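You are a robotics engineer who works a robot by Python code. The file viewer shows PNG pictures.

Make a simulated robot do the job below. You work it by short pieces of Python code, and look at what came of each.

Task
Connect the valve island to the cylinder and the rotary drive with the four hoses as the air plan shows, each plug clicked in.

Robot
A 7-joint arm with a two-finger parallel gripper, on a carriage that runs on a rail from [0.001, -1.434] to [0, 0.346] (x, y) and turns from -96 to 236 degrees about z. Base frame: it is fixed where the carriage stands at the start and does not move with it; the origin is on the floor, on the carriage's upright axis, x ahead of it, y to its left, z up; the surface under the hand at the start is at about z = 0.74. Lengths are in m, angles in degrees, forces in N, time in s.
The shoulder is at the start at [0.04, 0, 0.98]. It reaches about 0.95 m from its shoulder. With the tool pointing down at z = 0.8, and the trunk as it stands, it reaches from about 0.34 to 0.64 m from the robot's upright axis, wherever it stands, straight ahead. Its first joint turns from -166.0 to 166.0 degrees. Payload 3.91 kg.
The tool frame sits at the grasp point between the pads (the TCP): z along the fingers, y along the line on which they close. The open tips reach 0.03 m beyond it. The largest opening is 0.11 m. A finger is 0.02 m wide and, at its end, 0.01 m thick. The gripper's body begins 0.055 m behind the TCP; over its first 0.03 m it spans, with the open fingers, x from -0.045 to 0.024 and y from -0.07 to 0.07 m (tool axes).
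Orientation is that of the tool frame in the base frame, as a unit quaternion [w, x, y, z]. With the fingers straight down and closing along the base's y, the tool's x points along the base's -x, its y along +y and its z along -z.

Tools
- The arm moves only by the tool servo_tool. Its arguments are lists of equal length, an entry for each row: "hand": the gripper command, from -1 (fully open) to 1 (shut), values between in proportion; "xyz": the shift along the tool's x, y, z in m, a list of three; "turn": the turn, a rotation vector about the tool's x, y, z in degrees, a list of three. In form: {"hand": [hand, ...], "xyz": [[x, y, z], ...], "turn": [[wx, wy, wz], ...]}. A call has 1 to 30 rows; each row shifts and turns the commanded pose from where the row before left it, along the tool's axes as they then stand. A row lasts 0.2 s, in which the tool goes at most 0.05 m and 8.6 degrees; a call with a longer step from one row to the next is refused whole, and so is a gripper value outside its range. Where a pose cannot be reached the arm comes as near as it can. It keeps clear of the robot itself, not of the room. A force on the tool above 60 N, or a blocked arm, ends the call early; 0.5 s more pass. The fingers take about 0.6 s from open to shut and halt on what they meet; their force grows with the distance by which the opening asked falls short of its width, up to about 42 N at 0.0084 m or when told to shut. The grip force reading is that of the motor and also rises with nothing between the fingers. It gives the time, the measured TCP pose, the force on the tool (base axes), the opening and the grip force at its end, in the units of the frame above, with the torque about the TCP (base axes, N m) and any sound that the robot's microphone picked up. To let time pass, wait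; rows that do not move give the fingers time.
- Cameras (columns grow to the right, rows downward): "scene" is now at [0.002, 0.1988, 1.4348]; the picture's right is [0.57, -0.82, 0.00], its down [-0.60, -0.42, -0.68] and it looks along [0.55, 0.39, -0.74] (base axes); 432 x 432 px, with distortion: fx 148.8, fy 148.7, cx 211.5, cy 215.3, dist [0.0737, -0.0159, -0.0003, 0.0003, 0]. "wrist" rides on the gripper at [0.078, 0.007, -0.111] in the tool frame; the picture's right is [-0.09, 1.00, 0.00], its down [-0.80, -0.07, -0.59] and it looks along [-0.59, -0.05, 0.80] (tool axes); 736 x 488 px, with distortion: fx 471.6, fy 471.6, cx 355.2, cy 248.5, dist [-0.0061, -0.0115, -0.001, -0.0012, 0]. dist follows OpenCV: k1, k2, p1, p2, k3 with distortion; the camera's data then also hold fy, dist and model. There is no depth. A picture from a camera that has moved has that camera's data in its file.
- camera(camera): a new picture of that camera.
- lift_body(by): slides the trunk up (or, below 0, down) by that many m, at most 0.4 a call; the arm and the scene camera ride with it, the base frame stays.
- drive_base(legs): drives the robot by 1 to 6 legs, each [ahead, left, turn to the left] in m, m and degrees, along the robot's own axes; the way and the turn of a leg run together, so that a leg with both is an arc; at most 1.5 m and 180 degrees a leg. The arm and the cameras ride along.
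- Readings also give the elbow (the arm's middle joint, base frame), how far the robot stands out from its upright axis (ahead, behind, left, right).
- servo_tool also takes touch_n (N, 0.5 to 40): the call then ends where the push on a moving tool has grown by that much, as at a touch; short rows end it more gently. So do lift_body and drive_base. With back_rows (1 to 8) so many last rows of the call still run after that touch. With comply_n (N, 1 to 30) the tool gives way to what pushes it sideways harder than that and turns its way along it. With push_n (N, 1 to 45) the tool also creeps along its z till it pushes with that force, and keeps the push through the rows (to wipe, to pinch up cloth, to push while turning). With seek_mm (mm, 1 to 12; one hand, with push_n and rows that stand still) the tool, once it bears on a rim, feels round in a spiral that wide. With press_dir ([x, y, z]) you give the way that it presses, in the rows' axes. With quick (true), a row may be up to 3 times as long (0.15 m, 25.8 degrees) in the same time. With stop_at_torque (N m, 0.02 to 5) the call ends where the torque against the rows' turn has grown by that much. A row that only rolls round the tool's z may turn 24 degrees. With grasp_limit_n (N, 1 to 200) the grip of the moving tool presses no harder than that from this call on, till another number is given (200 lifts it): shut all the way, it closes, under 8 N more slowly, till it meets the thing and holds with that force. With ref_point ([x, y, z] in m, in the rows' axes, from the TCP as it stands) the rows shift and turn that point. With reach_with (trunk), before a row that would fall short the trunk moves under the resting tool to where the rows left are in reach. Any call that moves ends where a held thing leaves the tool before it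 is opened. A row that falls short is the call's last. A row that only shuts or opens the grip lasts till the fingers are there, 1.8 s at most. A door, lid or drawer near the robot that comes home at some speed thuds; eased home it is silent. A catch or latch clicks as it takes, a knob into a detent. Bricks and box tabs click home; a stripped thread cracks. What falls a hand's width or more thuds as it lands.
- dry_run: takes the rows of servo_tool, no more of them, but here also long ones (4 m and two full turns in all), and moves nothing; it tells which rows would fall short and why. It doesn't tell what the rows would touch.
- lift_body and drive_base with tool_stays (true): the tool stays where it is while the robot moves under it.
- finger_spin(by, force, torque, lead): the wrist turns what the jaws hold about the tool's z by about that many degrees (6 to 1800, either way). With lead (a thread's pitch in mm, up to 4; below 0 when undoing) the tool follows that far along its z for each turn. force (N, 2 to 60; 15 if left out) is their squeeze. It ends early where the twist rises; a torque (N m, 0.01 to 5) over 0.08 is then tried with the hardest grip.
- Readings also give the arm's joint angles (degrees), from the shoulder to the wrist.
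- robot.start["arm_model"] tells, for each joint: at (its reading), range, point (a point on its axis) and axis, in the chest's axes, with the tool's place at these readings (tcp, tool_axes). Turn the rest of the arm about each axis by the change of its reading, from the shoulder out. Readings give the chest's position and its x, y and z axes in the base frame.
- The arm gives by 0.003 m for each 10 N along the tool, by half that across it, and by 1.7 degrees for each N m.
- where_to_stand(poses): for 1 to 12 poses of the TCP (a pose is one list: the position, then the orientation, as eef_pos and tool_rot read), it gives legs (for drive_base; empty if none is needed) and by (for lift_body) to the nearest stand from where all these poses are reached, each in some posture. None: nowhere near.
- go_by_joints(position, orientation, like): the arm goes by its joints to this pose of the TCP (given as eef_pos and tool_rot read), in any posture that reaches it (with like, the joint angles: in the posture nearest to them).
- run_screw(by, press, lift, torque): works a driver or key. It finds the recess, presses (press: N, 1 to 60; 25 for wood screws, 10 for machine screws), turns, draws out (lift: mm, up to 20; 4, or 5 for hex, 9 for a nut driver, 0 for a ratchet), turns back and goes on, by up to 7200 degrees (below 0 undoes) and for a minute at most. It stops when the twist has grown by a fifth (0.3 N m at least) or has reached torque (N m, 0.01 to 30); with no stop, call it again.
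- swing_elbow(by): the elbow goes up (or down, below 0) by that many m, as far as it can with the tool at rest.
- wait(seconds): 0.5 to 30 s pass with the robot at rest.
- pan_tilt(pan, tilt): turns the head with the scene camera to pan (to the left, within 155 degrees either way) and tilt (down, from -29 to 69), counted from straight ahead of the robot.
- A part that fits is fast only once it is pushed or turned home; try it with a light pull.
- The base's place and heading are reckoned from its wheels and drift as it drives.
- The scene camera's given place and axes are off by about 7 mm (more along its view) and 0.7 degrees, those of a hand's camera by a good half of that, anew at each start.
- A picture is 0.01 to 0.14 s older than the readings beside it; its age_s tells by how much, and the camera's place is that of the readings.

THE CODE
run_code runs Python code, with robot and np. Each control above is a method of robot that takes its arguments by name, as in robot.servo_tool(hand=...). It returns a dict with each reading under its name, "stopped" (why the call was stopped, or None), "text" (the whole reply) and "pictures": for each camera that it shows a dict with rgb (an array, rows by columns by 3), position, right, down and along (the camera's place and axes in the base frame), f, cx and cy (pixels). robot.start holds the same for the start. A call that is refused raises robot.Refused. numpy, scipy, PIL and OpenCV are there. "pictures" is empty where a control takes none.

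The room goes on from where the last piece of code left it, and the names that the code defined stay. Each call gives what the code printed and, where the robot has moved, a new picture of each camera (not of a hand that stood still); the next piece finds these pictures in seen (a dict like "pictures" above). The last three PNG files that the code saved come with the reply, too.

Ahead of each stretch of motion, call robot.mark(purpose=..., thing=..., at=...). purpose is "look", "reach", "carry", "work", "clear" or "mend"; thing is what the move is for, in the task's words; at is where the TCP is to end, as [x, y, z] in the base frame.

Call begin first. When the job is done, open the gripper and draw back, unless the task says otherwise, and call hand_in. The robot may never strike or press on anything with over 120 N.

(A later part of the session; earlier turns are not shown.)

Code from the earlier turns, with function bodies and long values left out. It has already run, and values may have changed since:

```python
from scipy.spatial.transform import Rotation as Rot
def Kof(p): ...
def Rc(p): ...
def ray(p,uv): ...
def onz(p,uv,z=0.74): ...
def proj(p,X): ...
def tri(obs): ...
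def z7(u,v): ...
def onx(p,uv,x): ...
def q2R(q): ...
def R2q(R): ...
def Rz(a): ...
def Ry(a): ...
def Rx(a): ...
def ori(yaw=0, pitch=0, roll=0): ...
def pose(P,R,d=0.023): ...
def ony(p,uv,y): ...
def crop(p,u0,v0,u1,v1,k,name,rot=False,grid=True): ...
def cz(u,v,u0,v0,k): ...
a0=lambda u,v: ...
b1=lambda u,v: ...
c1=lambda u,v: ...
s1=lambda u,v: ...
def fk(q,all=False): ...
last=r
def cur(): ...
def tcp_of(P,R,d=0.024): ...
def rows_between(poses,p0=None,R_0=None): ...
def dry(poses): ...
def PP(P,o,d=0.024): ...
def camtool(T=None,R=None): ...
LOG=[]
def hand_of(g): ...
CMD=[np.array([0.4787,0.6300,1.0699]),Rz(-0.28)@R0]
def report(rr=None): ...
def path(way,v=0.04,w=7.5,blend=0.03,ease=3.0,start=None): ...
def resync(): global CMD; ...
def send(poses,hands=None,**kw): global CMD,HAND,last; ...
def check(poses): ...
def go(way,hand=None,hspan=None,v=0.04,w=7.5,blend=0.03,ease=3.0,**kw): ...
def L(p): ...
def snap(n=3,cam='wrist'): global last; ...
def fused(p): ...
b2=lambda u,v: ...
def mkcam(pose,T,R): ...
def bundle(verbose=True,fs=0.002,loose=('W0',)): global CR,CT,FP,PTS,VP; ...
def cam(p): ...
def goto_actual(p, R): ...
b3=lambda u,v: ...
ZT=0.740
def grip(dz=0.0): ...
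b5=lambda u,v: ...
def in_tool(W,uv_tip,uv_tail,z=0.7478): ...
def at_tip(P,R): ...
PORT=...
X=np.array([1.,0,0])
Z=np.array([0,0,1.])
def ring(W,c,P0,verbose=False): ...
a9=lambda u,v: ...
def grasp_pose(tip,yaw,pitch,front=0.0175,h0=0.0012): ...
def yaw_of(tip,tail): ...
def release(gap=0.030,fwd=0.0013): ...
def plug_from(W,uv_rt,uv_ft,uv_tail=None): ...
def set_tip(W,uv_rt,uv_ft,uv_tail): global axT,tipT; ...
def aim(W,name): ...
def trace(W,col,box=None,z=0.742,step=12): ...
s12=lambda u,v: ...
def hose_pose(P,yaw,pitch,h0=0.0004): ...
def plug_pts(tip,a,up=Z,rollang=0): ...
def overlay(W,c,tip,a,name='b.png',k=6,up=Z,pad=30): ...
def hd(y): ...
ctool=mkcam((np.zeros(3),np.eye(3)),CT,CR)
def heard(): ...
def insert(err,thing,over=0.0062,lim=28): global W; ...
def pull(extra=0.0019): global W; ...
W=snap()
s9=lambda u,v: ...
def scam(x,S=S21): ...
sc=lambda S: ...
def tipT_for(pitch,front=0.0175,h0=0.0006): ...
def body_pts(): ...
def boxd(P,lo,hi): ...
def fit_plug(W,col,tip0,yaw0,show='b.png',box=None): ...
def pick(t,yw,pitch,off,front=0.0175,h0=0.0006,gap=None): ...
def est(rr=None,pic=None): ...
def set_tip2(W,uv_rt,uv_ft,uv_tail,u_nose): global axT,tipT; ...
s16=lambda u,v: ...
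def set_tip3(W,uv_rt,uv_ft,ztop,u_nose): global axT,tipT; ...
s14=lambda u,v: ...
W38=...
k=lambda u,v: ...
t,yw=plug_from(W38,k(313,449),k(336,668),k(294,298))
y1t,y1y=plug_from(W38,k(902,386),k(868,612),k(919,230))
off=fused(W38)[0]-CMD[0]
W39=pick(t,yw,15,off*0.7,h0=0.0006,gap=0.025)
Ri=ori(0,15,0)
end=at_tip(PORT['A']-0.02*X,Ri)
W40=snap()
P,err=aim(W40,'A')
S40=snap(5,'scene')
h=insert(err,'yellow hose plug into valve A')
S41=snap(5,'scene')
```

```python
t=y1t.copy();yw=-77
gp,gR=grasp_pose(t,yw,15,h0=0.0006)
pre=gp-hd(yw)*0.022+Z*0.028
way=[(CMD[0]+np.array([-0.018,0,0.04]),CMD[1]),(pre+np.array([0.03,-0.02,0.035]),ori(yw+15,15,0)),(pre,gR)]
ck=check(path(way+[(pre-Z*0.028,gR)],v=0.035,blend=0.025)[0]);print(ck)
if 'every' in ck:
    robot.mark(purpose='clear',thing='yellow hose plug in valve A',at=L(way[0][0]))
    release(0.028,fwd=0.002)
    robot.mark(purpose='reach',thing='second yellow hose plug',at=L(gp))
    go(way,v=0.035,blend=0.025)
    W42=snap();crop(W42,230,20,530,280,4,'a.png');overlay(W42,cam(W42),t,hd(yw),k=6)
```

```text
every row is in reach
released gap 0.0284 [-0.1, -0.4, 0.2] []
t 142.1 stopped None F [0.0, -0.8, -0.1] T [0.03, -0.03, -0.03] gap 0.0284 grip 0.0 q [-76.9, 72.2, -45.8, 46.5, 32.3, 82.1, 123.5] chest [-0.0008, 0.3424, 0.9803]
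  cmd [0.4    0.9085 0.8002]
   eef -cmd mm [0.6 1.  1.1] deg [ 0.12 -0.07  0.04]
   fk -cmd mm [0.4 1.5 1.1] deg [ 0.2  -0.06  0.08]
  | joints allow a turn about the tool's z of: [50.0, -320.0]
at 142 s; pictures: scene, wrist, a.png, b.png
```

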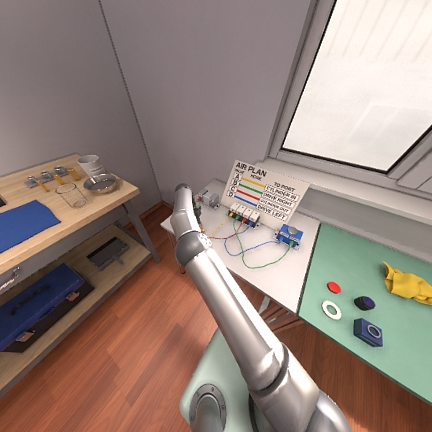

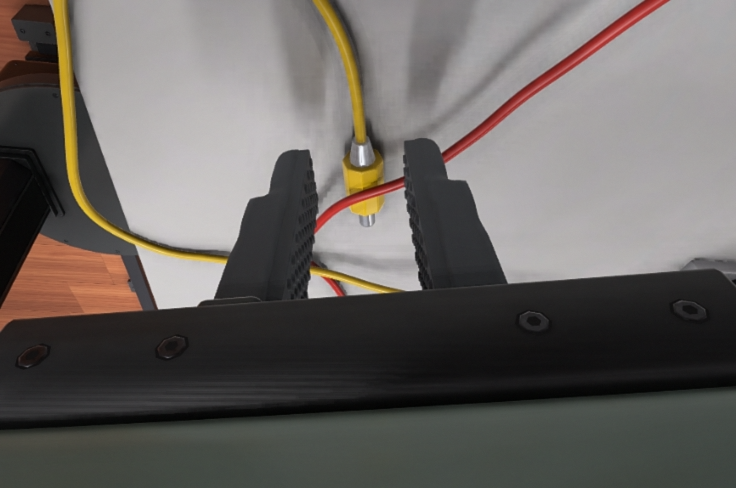

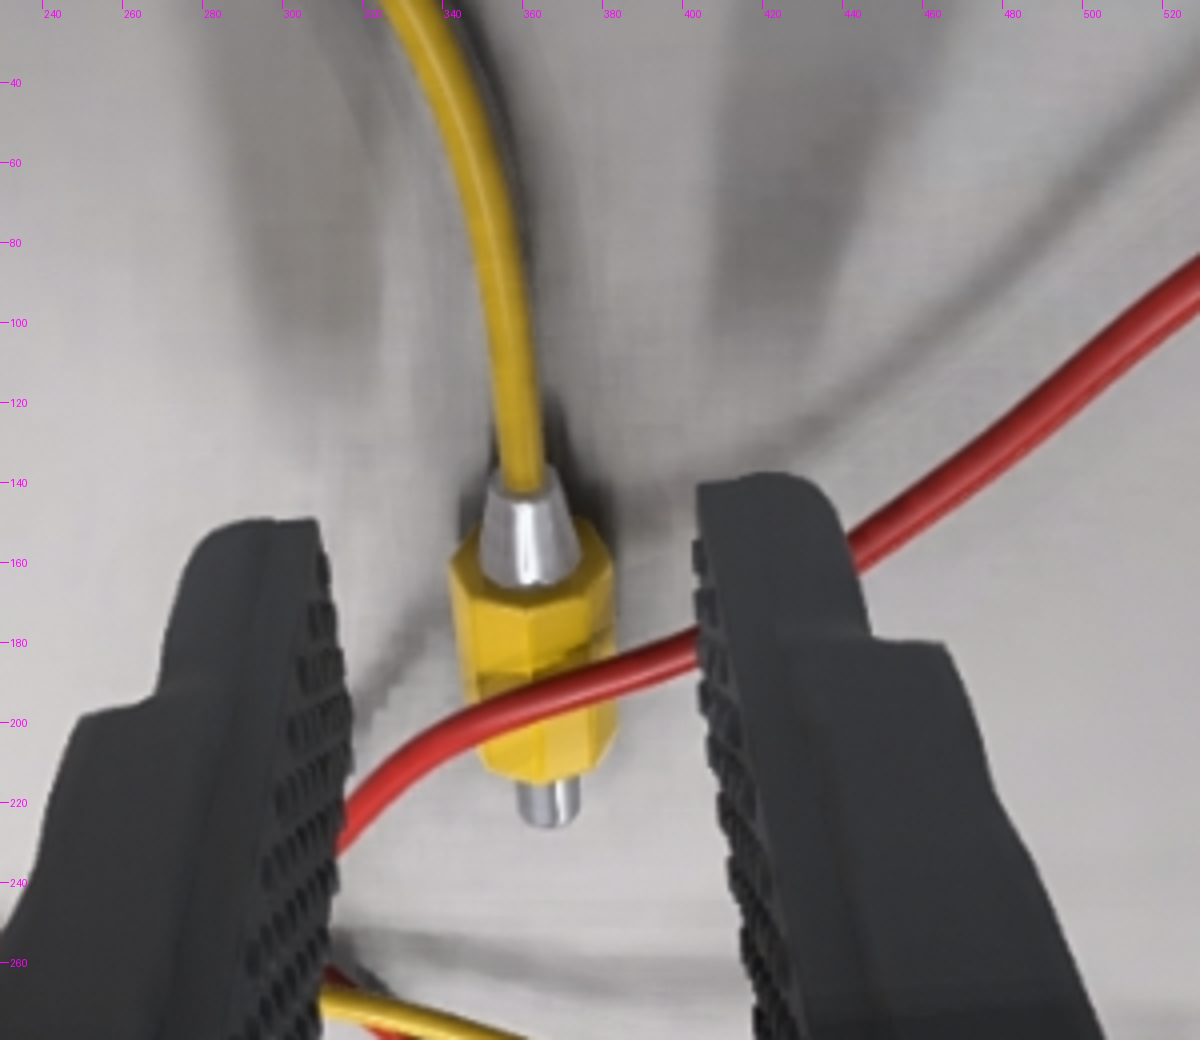

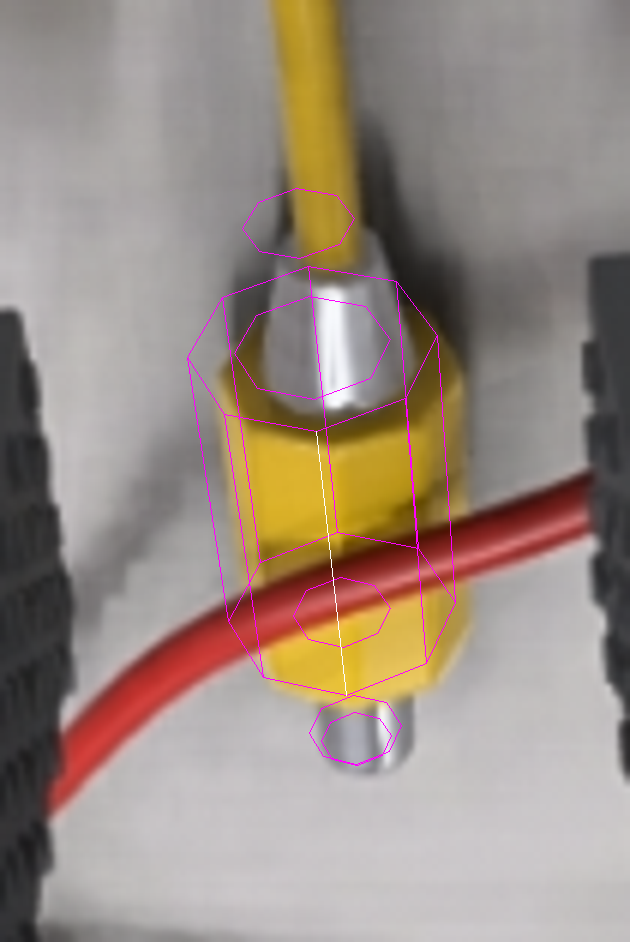

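```python
k=lambda u,v: cz(u,v,230,20,4)
t,yw=plug_from(W42,k(528,612),k(544,787),k(521,478))
c=cam(W42);a=hd(yw);lf=hd(yw+90)
def pf(P): return np.round(np.array([(P-t)@a,(P-t)@lf,P[2]-ZT])*1e3,1)
for z in (0.758,0.763):
    print([pf(onz(c,k(*uv),z)).tolist() for uv in[(345,830),(420,755),(540,700),(695,648),(855,553),(1000,440),(1190,280)]])
c39=cam(W39)
for z in (0.758,0.763):
    print([pf(onz(c39,uv,z)).tolist() for uv in[(452,221),(480,202),(520,188),(560,176),(600,161),(650,132),(730,84)]])
gp,gR=grasp_pose(t,yw,15,h0=0.0006)
print('finger corners at grasp',pf(gp+gR@np.array([-.01,0,.03])),pf(gp+gR@np.array([-.01,0,.015])),pf(gp+gR@np.array([.01,0,.03])))
p,R=fused(W42);print('now',pf(p+R@np.array([-.01,0,.03])))
print('yellow hose',[pf(onz(c,k(*uv),.745)).tolist() for uv in[(515,400),(495,250),(465,120),(410,10)]])
off=fused(W42)[0]-CMD[0];print(off)
```

```text
len 0.024221413293829003 tip [0.4139 0.8512 0.7478] yaw -77.84146724023613 -77.67255149422375
[[-11.4, -21.0, 18.0], [-21.8, -12.0, 18.0], [-28.2, 0.4, 18.0], [-33.5, 15.3, 18.0], [-43.7, 29.6, 18.0], [-55.0, 41.1, 18.0], [-69.1, 54.2, 18.0]]
[[-17.0, -20.1, 23.0], [-27.0, -11.4, 23.0], [-33.1, 0.5, 23.0], [-38.3, 14.8, 23.0], [-48.1, 28.6, 23.0], [-58.9, 39.6, 23.0], [-72.5, 52.2, 23.0]]
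[[-15.9, -19.8, 18.0], [-23.9, -11.8, 18.0], [-28.8, -0.4, 18.0], [-32.6, 10.6, 18.0], [-37.5, 20.8, 18.0], [-46.8, 31.2, 18.0], [-60.3, 45.8, 18.0]]
[[-21.6, -21.1, 23.0], [-29.2, -13.5, 23.0], [-33.9, -2.6, 23.0], [-37.5, 7.8, 23.0], [-42.1, 17.5, 23.0], [-50.9, 27.5, 23.0], [-63.8, 41.3, 23.0]]
finger corners at grasp [-17.5   0.    5.8] [-21.4  -0.   20.3] [-36.8  -0.    0.6]
now [-42.6  -0.5  34.4]
yellow hose [[-53.4, 0.1, 5.0], [-68.6, -0.5, 5.0], [-80.3, -1.9, 5.0], [-89.3, -5.3, 5.0]]
[0.0005 0.0012 0.0007]
at 142 s; pictures: none, as the robot has not moved
```

```python
g0=gp-off*0.7
go([(g0-a*0.033+Z*0.016,gR),(g0-a*0.032+Z*0.002,gR),(g0+Z*0.0008,gR)],hand=hand_of(0.025),hspan=(0,1),v=0.009,blend=0.004,ease=2)
W43=snap();crop(W43,250,90,470,300,5,'b.png')
```

```text
t 144.3 stopped None F [0.4, 0.2, -0.4] T [-0.01, 0.02, 0.03] gap 0.0256 grip 0.3 q [-78.4, 71.5, -46.7, 54.7, 33.7, 76.6, 120.6] chest [-0.0005, 0.3425, 0.9777]
  cmd [0.4062 0.8846 0.7725]
   eef -cmd mm [-0.   0.3  0.5] deg [ 0.15 -0.18  0.06]
   fk -cmd mm [0.9 0.9 1.9] deg [ 0.23 -0.17  0.08]
  | joints allow a turn about the tool's z of: [60.0, -320.0]
at 144 s; pictures: scene, wrist, b.png
```

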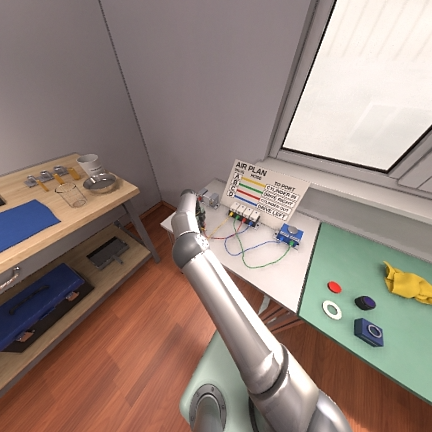

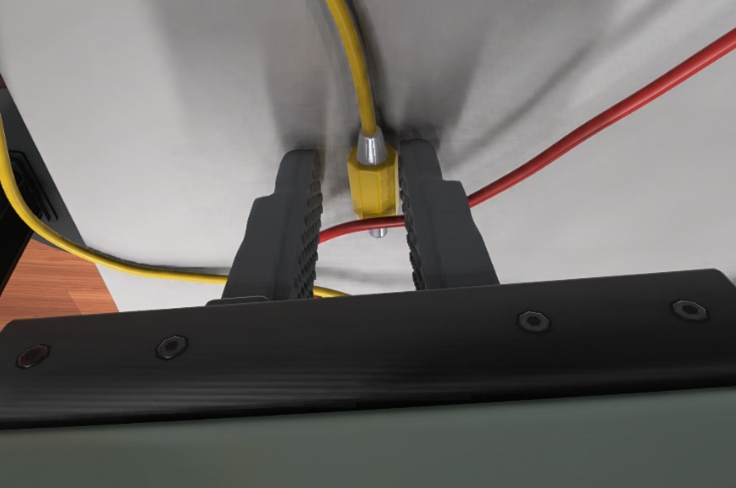

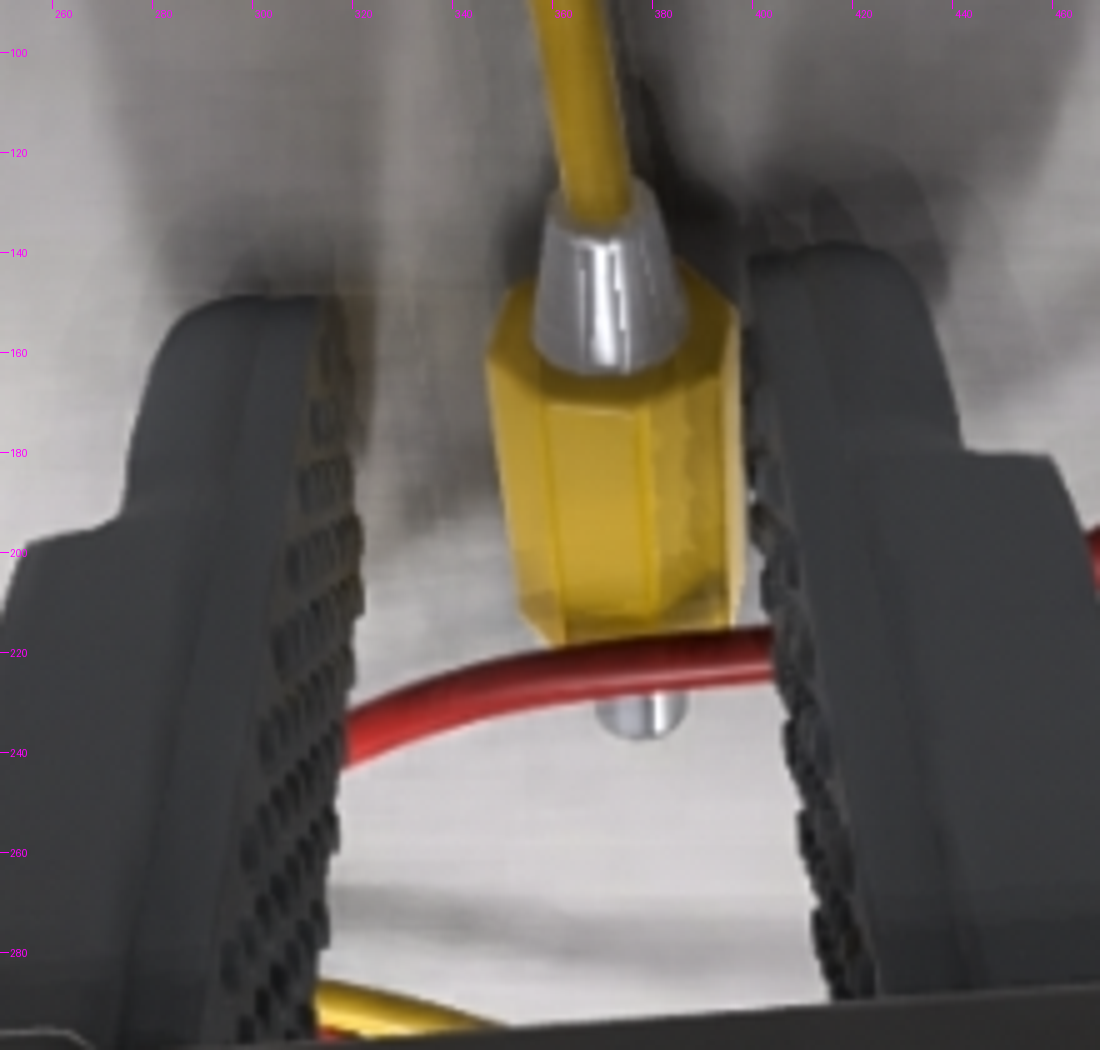

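```python
p=CMD[0]+CMD[1][:,1]*0.0035-Z*0.0006-a*0.0008;R=CMD[1]
send([(CMD[0]+(p-CMD[0])*0.5,R)]+[(p,R)]*3,[hand_of(0.021),hand_of(0.018),1,1]);report()
W44=snap();crop(W44,270,90,450,300,6,'b.png')
p,R=fused(W44);print('low corner',(p+R@np.array([.01,0,.03]))[2])
```

```text
t 145.4 stopped None F [0.3, 0.8, 0.7] T [0.03, 0.03, 0.01] gap 0.0146 grip 42.2 q [-77.7, 72.1, -46.6, 53.1, 33.7, 77.3, 120.9] chest [-0.0005, 0.3425, 0.9777]
  cmd [0.4095 0.8861 0.7719]
   eef -cmd mm [0.3 3.5 1.9] deg [ 0.08 -0.26  0.07]
   fk -cmd mm [0.8 1.7 2.1] deg [ 0.2  -0.12  0.08]
  | mean force: [0.38, 0.51, 0.03]
  | joints allow a turn about the tool's z of: [60.0, -320.0]
low corner 0.7420971918872431
at 145 s; pictures: scene, wrist, b.png
```

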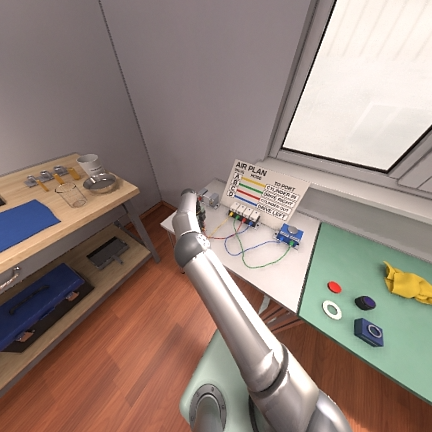

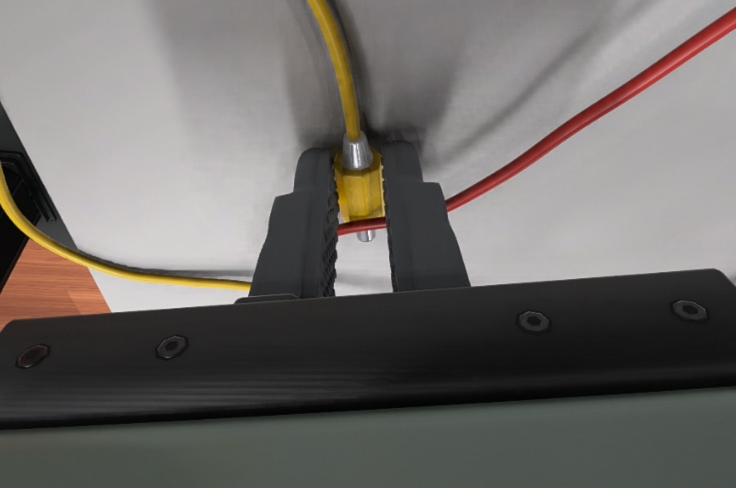

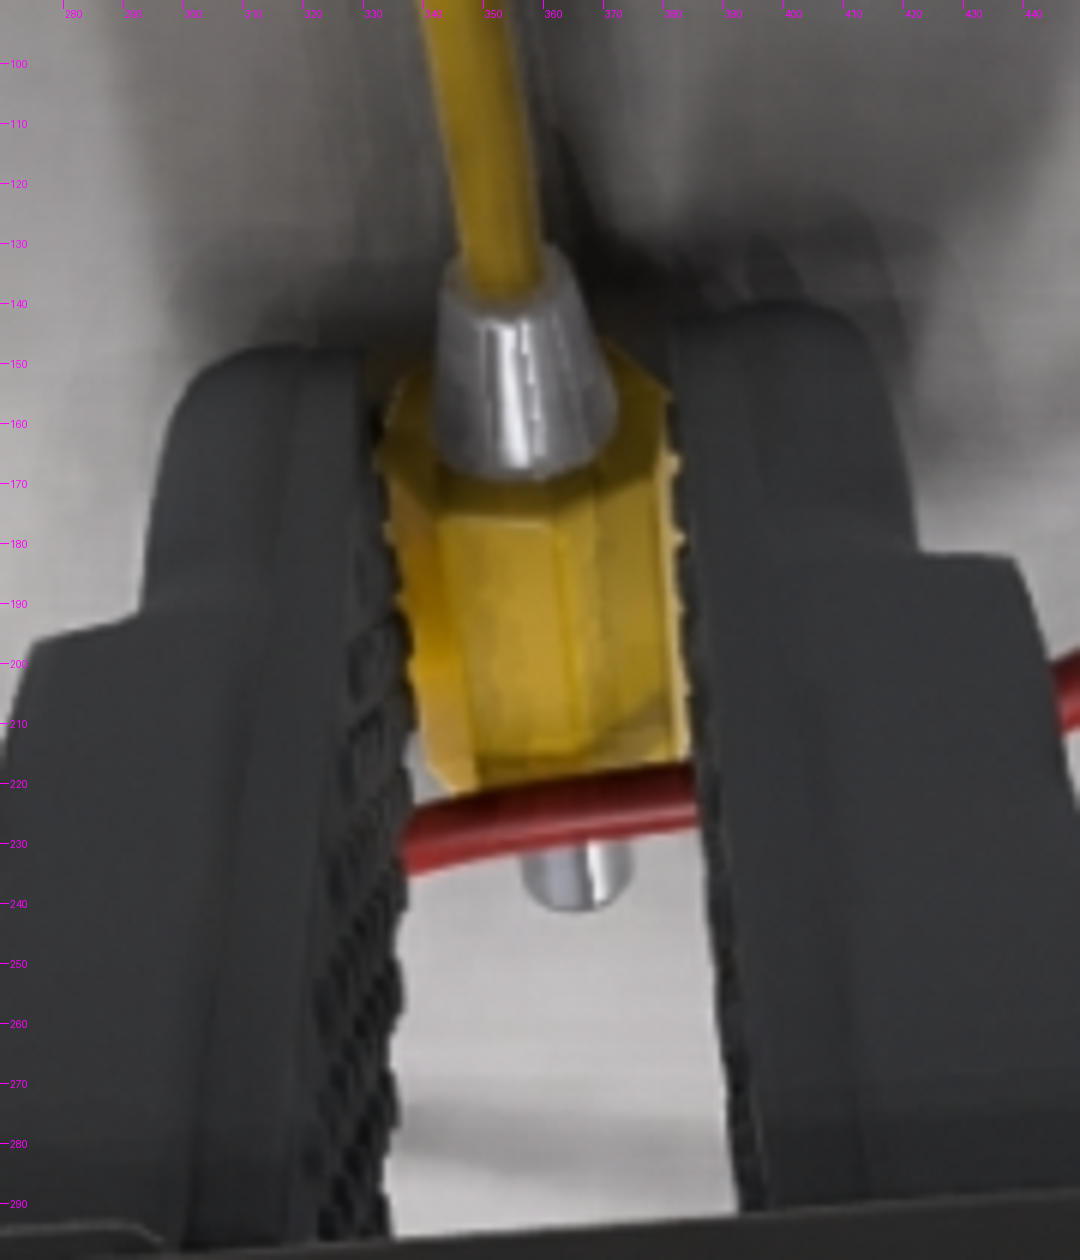

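```python
tipT=np.array([-0.0286,0.0,0.0333]);axT=np.array([-np.cos(np.radians(15)),0,np.sin(np.radians(15))])
Ri=ori(0,15,23);OFF=np.array([0,0.001,0.0003]);PORT['IN']=np.array([.595,.9428,.779]);end=at_tip(PORT['IN']-0.022*X,Ri)
robot.mark(purpose='carry',thing='yellow hose plug to CYLINDER IN',at=L(end[0]))
p0,Rr=CMD[0].copy(),CMD[1]
go([(p0-a*0.008-lf*0.003+Z*0.0015,Rr),(p0-a*0.034-lf*0.018+Z*0.002,Rr)],v=0.012,blend=0.004,ease=2)
W45=snap();crop(W45,270,90,450,300,6,'b.png')
```

```text
t 146.9 stopped None F [-0.6, -0.9, 0.6] T [-0.04, 0.0, 0.02] gap 0.0146 grip 42.2 q [-78.4, 74.1, -46.0, 46.8, 33.7, 80.8, 125.5] chest [-0.0005, 0.3425, 0.9777]
  cmd [0.3847 0.9155 0.7739]
   eef -cmd mm [1.1 3.1 1.6] deg [ 0.08 -0.26  0.07]
   fk -cmd mm [0.4 1.8 1.6] deg [ 0.13 -0.14  0.11]
  | joints allow a turn about the tool's z of: [50.0, -320.0]
at 147 s; pictures: scene, wrist, b.png
```

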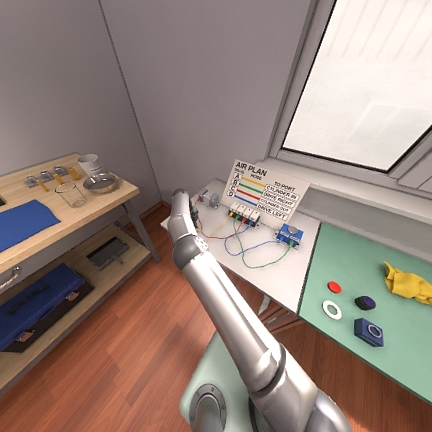

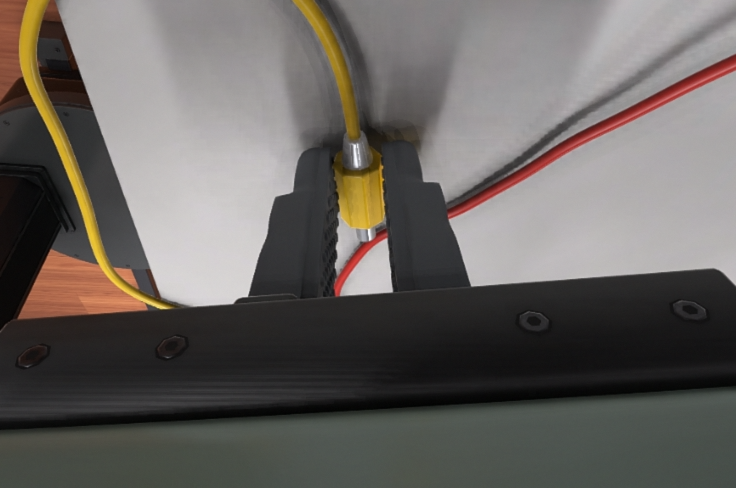

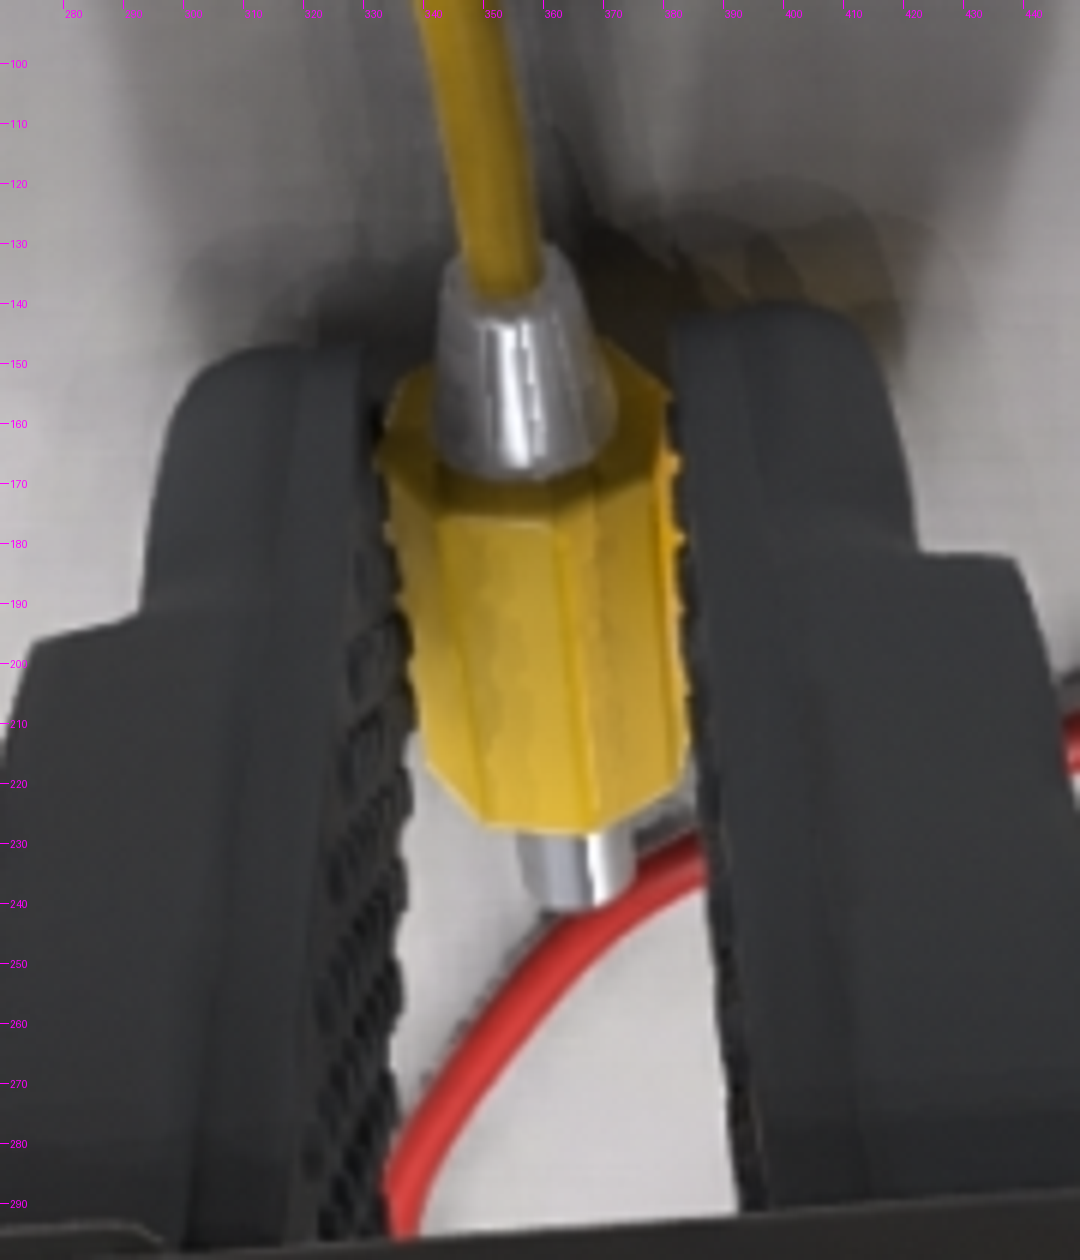

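```python
for _ in range(4): tipT[1]+=(b5(577,880)[0]-proj(ctool,tipT)[0,0])*0.00035
print(tipT)
end=at_tip(PORT['IN']-0.022*X,Ri)
go([(CMD[0]+np.array([0.002,-0.002,0.036]),ori(-74,15,0)),(np.array([0.45,0.915,0.822]),ori(-32,15,12)),(end[0]+np.array([-0.022,-0.002,0.005]),ori(-4,15,22)),end],v=0.025,w=6.5,blend=0.02)
W46=snap();P,err=aim(W46,'IN');crop(W46,200,100,600,310,4,'b.png')
```

```text
[-0.0286  0.      0.0333]
t 150.8 stopped None F [0.0, 0.0, -0.2] T [0.01, 0.02, 0.03] gap 0.0146 grip 41.9 q [-58.1, 61.6, -18.2, 60.2, 31.2, 35.2, 34.1] chest [0.0001, 0.3427, 0.9799]
  cmd [0.5368 0.9321 0.8015]
   eef -cmd mm [0.8 0.6 0.9] deg [ 0.18  0.22 -0.05]
   fk -cmd mm [0.1 0.3 0.5] deg [ 0.09  0.27 -0.08]
  | joints allow a turn about the tool's z of: [150.0, -250.0]
ring [0.595  0.9426 0.7783] r [6.0193 9.9792] n 96 med 0.03
tip [0.5733 0.9419 0.7788] axis [ 1.     -0.0018 -0.0034] err mm [21.6614  0.6775 -0.5343]
at 151 s; pictures: scene, wrist, b.png
```

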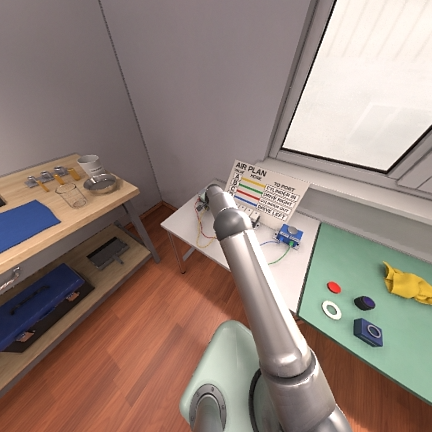

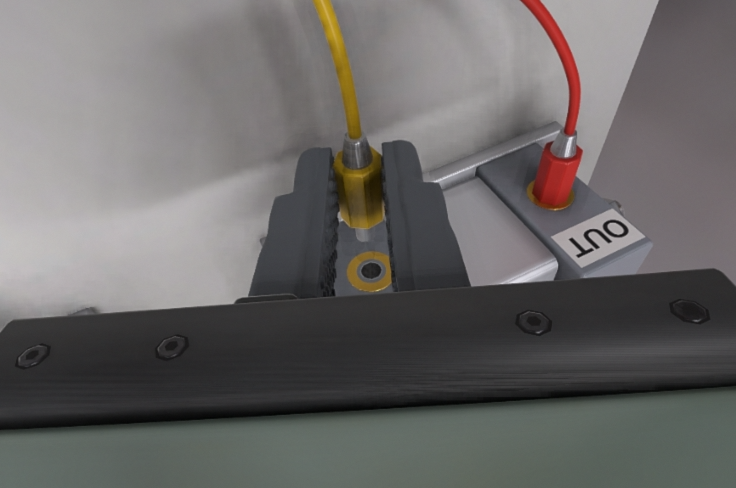

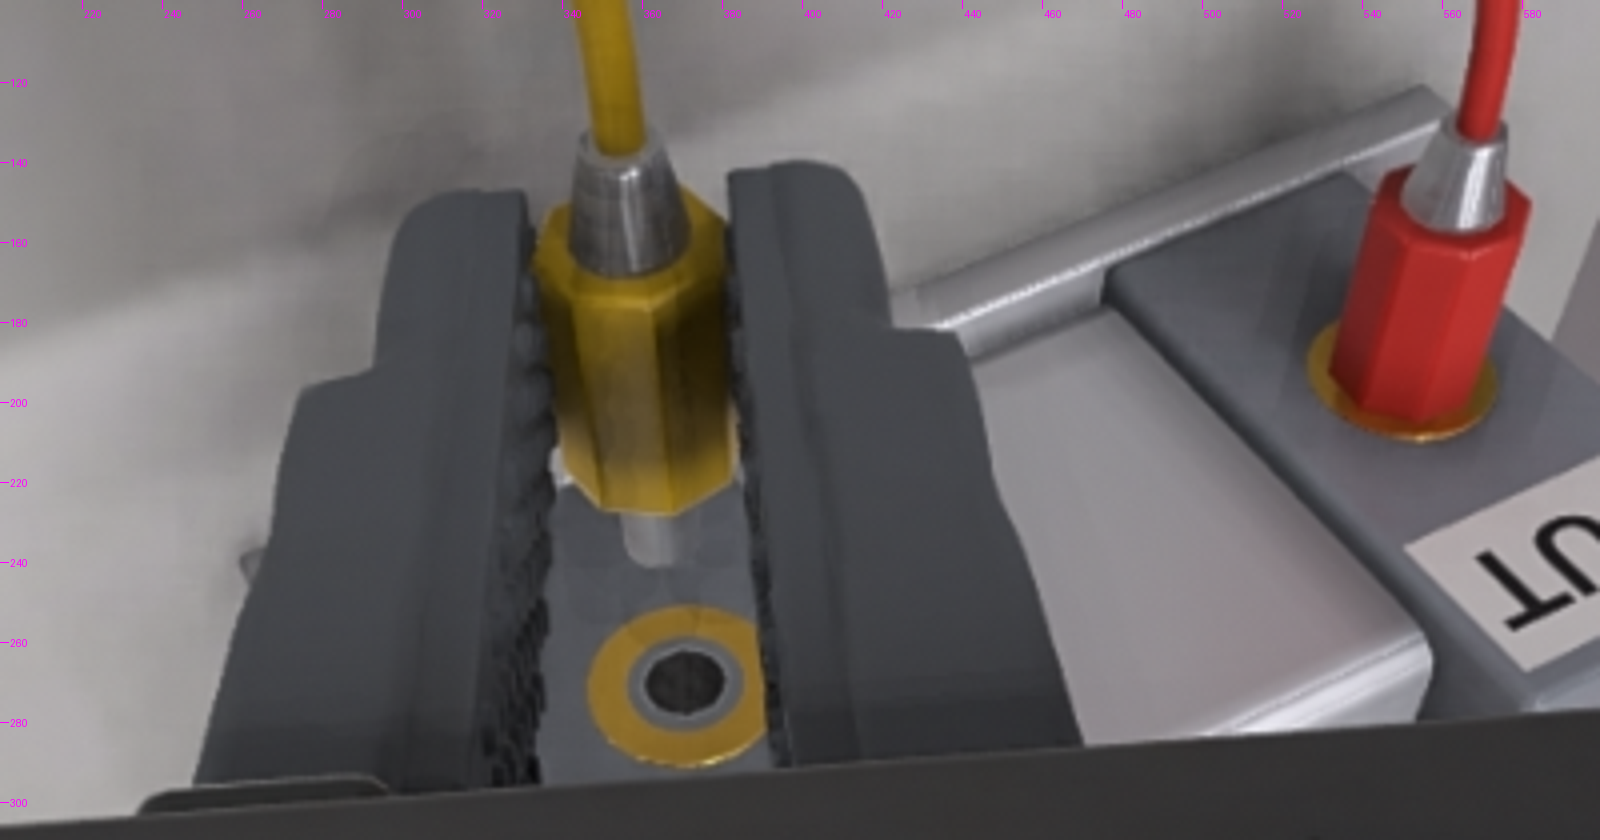

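```python
err[2]=-0.0002;err[1]=0.0006;err[0]-=0.0005
print(check([(CMD[0]+X*0.042,CMD[1])]))
h=insert(err,'yellow hose plug into CYLINDER IN',over=0.0066)
if h: pull(0.003)
```

```text
every row is in reach
STOPPED stopped in row 14: the force on the tool changed by as much as was asked; the commanded pose now lies on the row's line, as far along as the tool got
t 154.1 stopped stopped in row 14: the force on the tool changed by as much as was asked; the commanded pose now lies on the row's line, as far along as the tool got F [-3.9, -0.7, 0.5] T [0.01, 0.08, 0.02] gap 0.0146 grip 41.8 q [-55.2, 65.7, -18.0, 51.0, 30.6, 41.6, 35.1] chest [-0.0001, 0.3428, 0.9799]
  cmd [0.5592 0.9349 0.8023]
   eef -cmd mm [-0.3 -0.6 -0.1] deg [-0.05 -0.    0.03]
   fk -cmd mm [0.3 0.6 0.1] deg [ 0.05  0.   -0.03]
  | joints allow a turn about the tool's z of: [150.0, -240.0]
  | stopped in row 14: the force on the tool changed by as much as was asked; the commanded pose now lies on the row's line, as far along as the tool got
tip [0.5947 0.9444 0.7778]
at 154 s; pictures: scene, wrist, b.png
```

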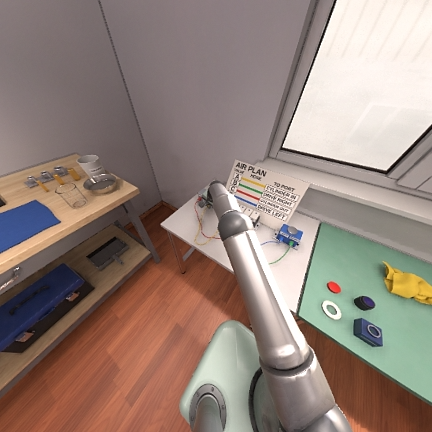

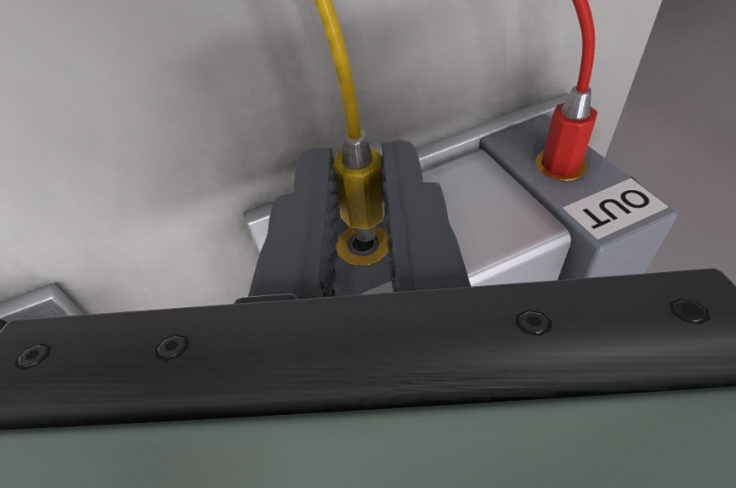

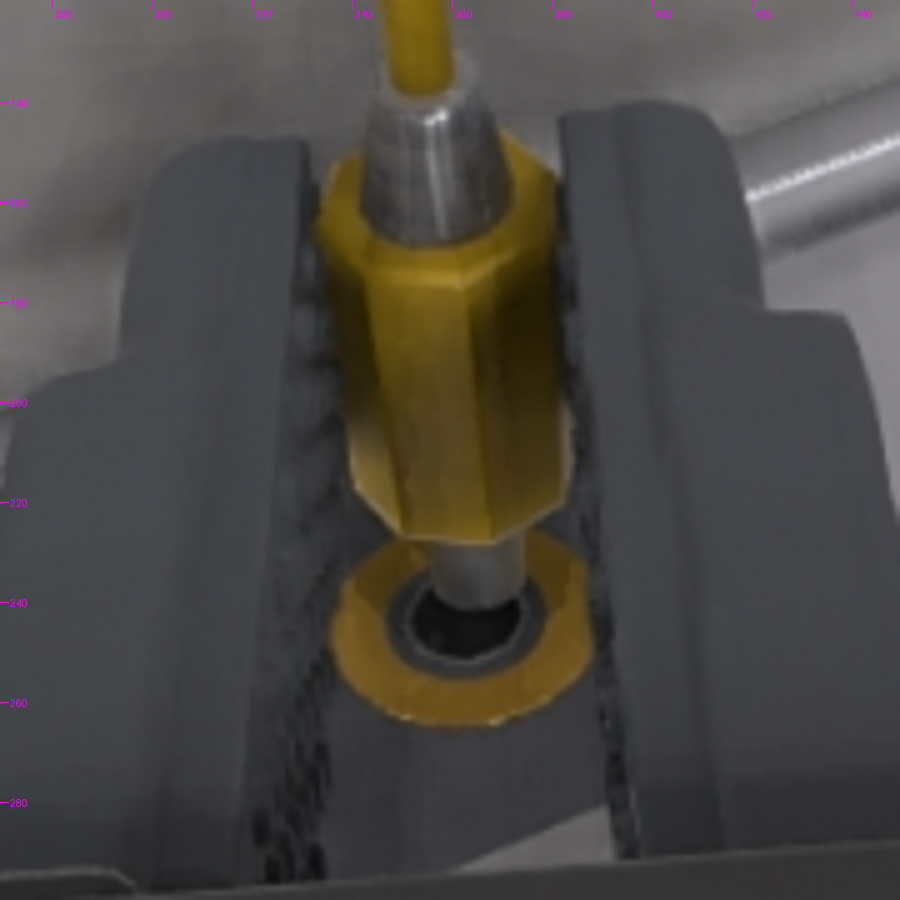

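```python
W47=W;c=cam(W47);P,uv=ring(W47,c,PORT['IN'],True);p,R=fused(W47)
tip=p+R@tipT;print(uv,proj(c,tip),tip,(P-tip)*1e3)
print('on face',(P-onx(c,proj(c,tip)[0],.595))*1e3)
for kk,(pp,RR) in est(last,W47).items(): print(kk,np.round((pp-CMD[0])*1e3,1),np.round(np.degrees(Rot.from_matrix(RR@Ri.T).as_rotvec()),2))
print('W46',fused(W46)[0],np.round(np.degrees(Rot.from_matrix(fused(W46)[1]@Ri.T).as_rotvec()),2),'now',p, 'cmd sent',LOG[-1][0][0])
for Wx in (W46,W47):
    cc=cam(Wx);print('OUT ring',ring(Wx,cc,PORT['OUT'],True)[0])
overlay(W47,c,tip,R@axT,up=-R[:,2],k=8)
```

```text
ring [0.595  0.9424 0.7793] r [ 6.0329 10.0378] n 85 med 0.09
[362.6681 243.1765] [[365.75   237.7872]] [0.5947 0.9444 0.7778] [ 0.348  -2.0004  1.5639]
on face [ 0.     -2.1036  1.8596]
eef [-0.3 -0.6 -0.1] [-0.41  2.04  0.36]
fk [0.3 0.6 0.1] [-0.31  2.04  0.3 ]
cam [ 0.2 -0.5 -1.3] [-0.57  1.99  0.26]
W46 [0.5372 0.9322 0.8017] [ 0.1   0.19 -0.11] now [0.5593 0.9347 0.8019] cmd sent [0.5783 0.9327 0.8013]
ring [0.595  1.031  0.7781] r [5.6431 9.9634] n 39 med 0.1
OUT ring [0.595  1.031  0.7781]
ring [0.595  1.0309 0.7793] r [5.8    9.9833] n 38 med 0.06
OUT ring [0.595  1.0309 0.7793]
at 154 s; pictures: b.png
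```

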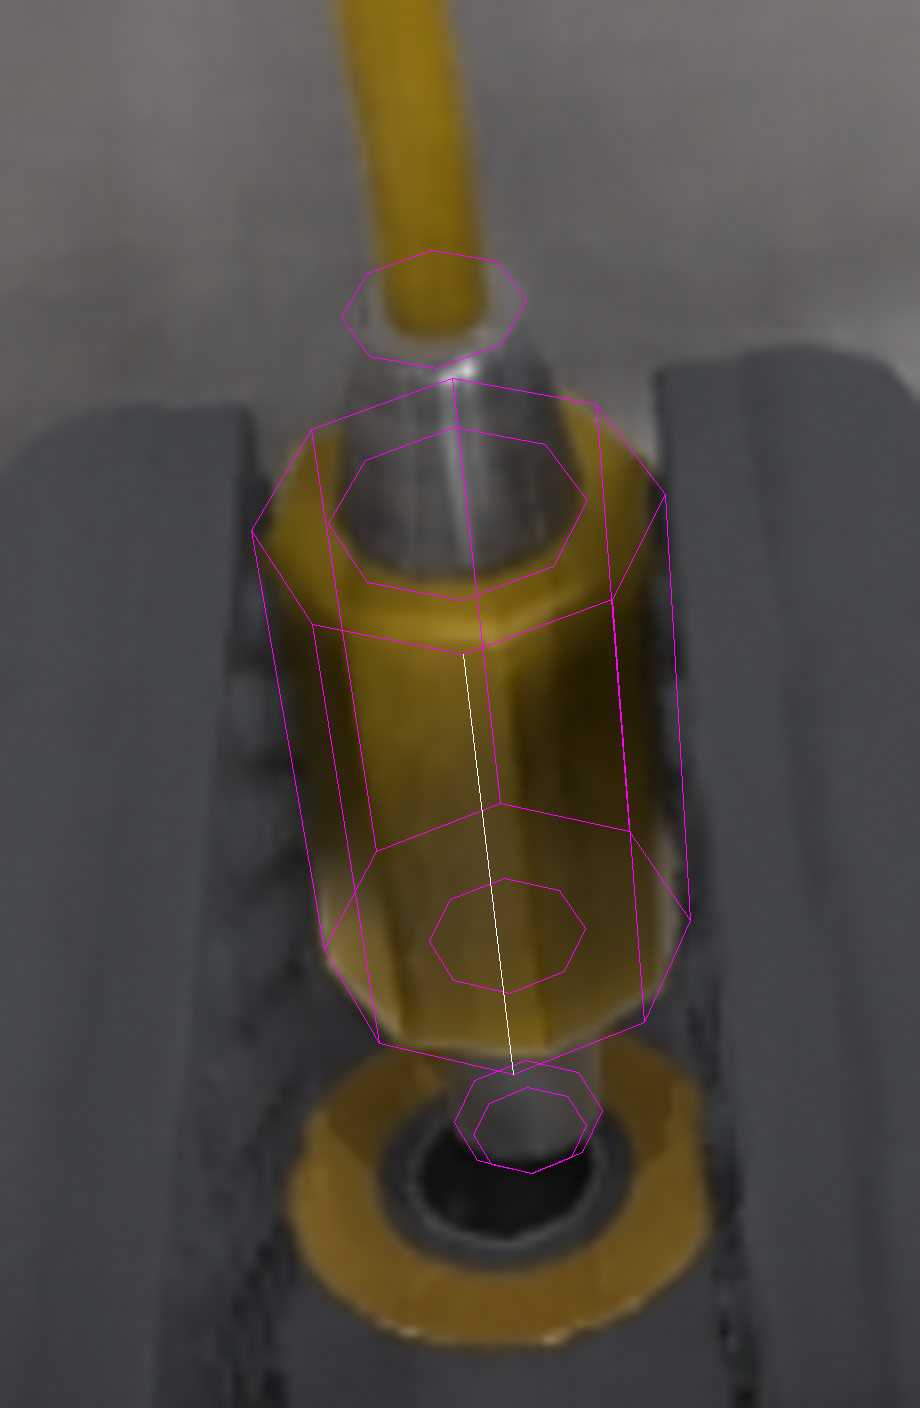

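```python
for nm,tt,vend in [('W5',(-27.63,-.4,33.16),b5(569,910)[1]),('W23',(-28.99,0,33.07),b5(569,918)[1]),('W39',(-28.05,-.18,33.41),b5(569,905)[1]),('W35',(-26.67,-.15,32.32),b5(569,893)[1]),('now',tipT*1e3,b5(569,912)[1])]:
    print(nm,round(vend-proj(ctool,np.array(tt)/1e3)[0,1],2))
CMD=[fused(W47)[0].copy(),fused(W47)[1].copy()]
tgt=np.array([0.590,P[1],P[2]]);robot.mark(purpose='mend',thing='line the yellow plug up with CYLINDER IN again',at=L(tgt-Ri@tipT))
tip0=CMD[0]+CMD[1]@tipT
rv=Rot.from_matrix(Ri@CMD[1].T).as_rotvec();poses=[]
for fx,fl in [(.4,0),(.8,.3),(1,.75),(1,1)]:
    R_=Rot.from_rotvec(rv*fl).as_matrix()@CMD[1];tp=tip0+(tgt-tip0)*np.array([fx,fl,fl]);poses.append((tp-R_@tipT,R_))
send(poses);report()
W48=snap();P,err=aim(W48,'IN');p,R=fused(W48);overlay(W48,cam(W48),p+R@tipT,R@axT,up=-R[:,2],k=8)
```

```text
W5 5.3
W23 3.58
W39 3.97
W35 3.35
now 3.8
t 155.4 stopped None F [-0.3, 0.1, 0.7] T [0.02, 0.0, 0.02] gap 0.0146 grip 42.2 q [-56.5, 64.0, -18.3, 55.4, 30.5, 37.1, 34.5] chest [0.0002, 0.3428, 0.9799]
  cmd [0.5538 0.9327 0.8021]
   eef -cmd mm [ 1.8 -0.2 -1. ] deg [ 0.06 -0.22 -0.15]
   fk -cmd mm [ 1.7  0.9 -1.2] deg [ 0.08 -0.24 -0.05]
  | joints allow a turn about the tool's z of: [150.0, -240.0]
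ring [0.595  0.9419 0.7793] r [ 6.0014 10.0401] n 84 med 0.05
tip [0.5918 0.9422 0.7779] axis [ 1.     -0.0019  0.0037] err mm [ 3.1867 -0.3523  1.3754]
at 155 s; pictures: scene, wrist, b.png
```

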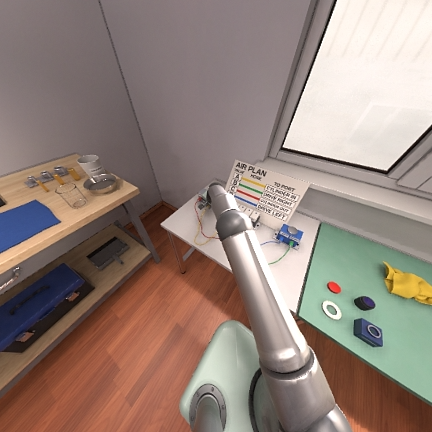

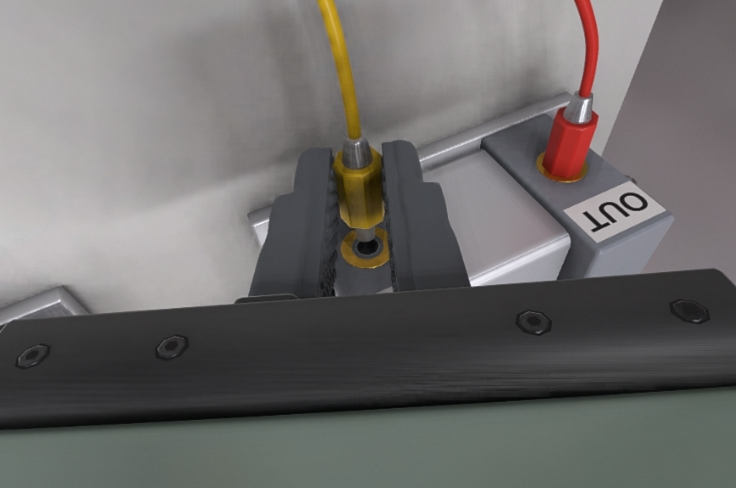

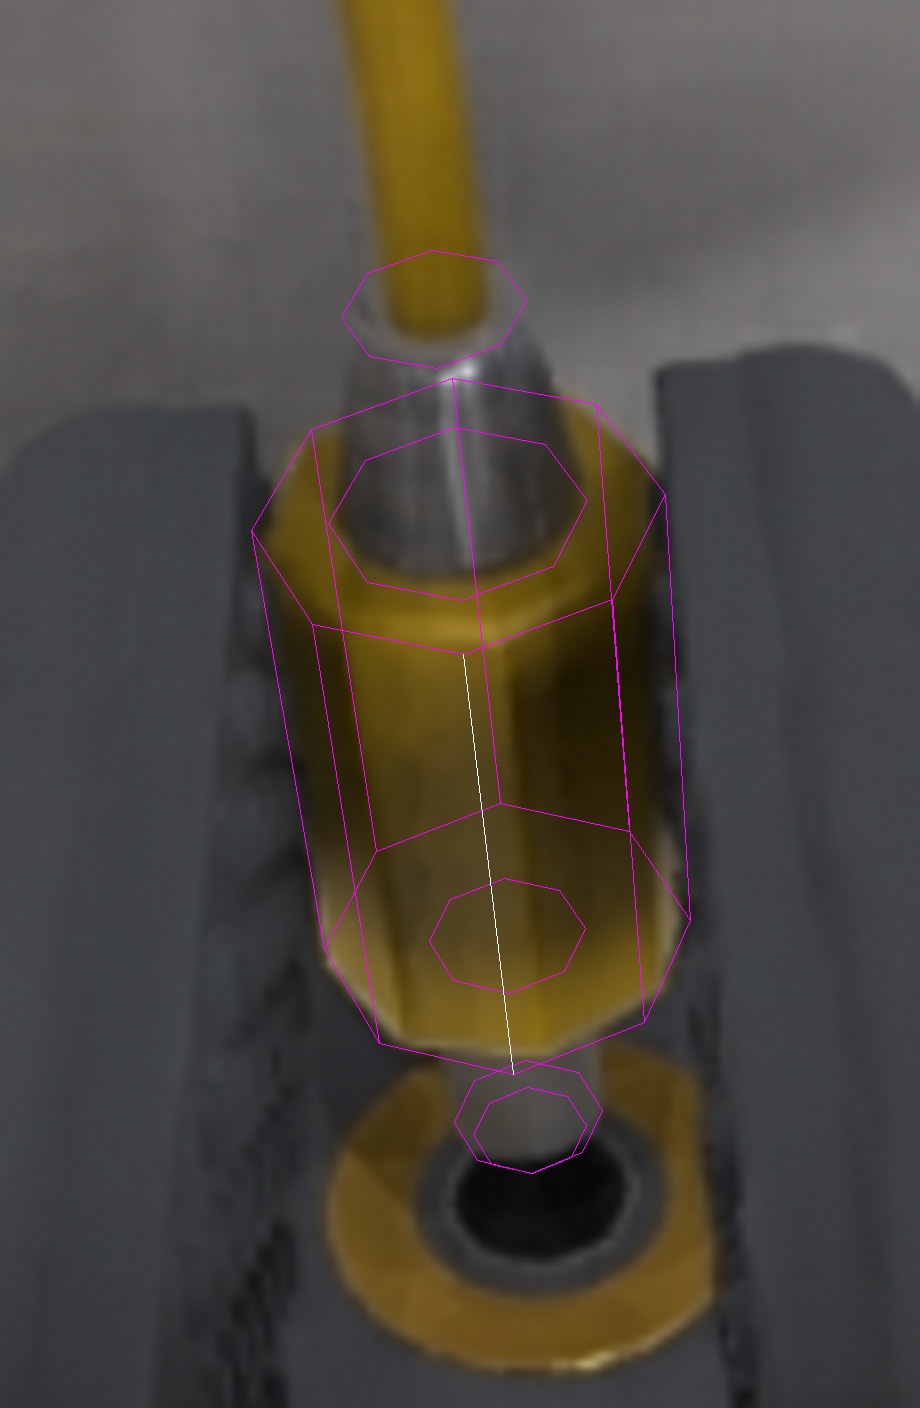

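```python
robot.mark(purpose='work',thing='yellow hose plug into CYLINDER IN',at=L(CMD[0]+err+0.0138*X))
p0,Rr=CMD[0].copy(),CMD[1];lat=np.array([0,-0.00047,0.00164])
send([(p0+lat*0.7,Rr),(p0+lat+X*0.001,Rr)]+[(p0+lat+X*d,Rr) for d in (0.0025,0.004,0.0055,0.007,0.0085)],touch_n=6);report()
W=snap();p,R=fused(W);tip=p+R@tipT;print('tip',tip)
if not last['stopped'] and abs(last['wrist_force'][0])<4:
    rem=0.6088-tip[0]+0.0064;p0=CMD[0].copy()
    d=list(np.arange(0.002,rem-0.004,0.002))+[rem-0.0039,rem-0.0026,rem-0.0013,rem]
    send([(p0+X*x,Rr) for x in d],touch_n=28);report()
    W=snap();p,R=fused(W);print('tip',p+R@tipT)
    crop(W,270,120,450,300,5,'b.png')
    if heard(): pull(0.003)
else: crop(W,270,120,450,300,5,'b.png')
```

```text
t 157.1 stopped None F [-4.1, -0.8, 2.1] T [-0.01, 0.06, -0.01] gap 0.0146 grip 42.1 q [-55.7, 64.9, -18.4, 53.1, 30.3, 38.8, 34.8] chest [-0.0001, 0.3426, 0.9799]
  cmd [0.5623 0.9323 0.8038]
   eef -cmd mm [ 0.   0.7 -0.5] deg [-0.07  0.13 -0.1 ]
   fk -cmd mm [ 0.5  0.6 -1. ] deg [-0.08  0.09 -0.1 ]
  | joints allow a turn about the tool's z of: [150.0, -240.0]
tip [0.5989 0.9423 0.78  ]
at 157 s; pictures: scene, wrist, b.png
```

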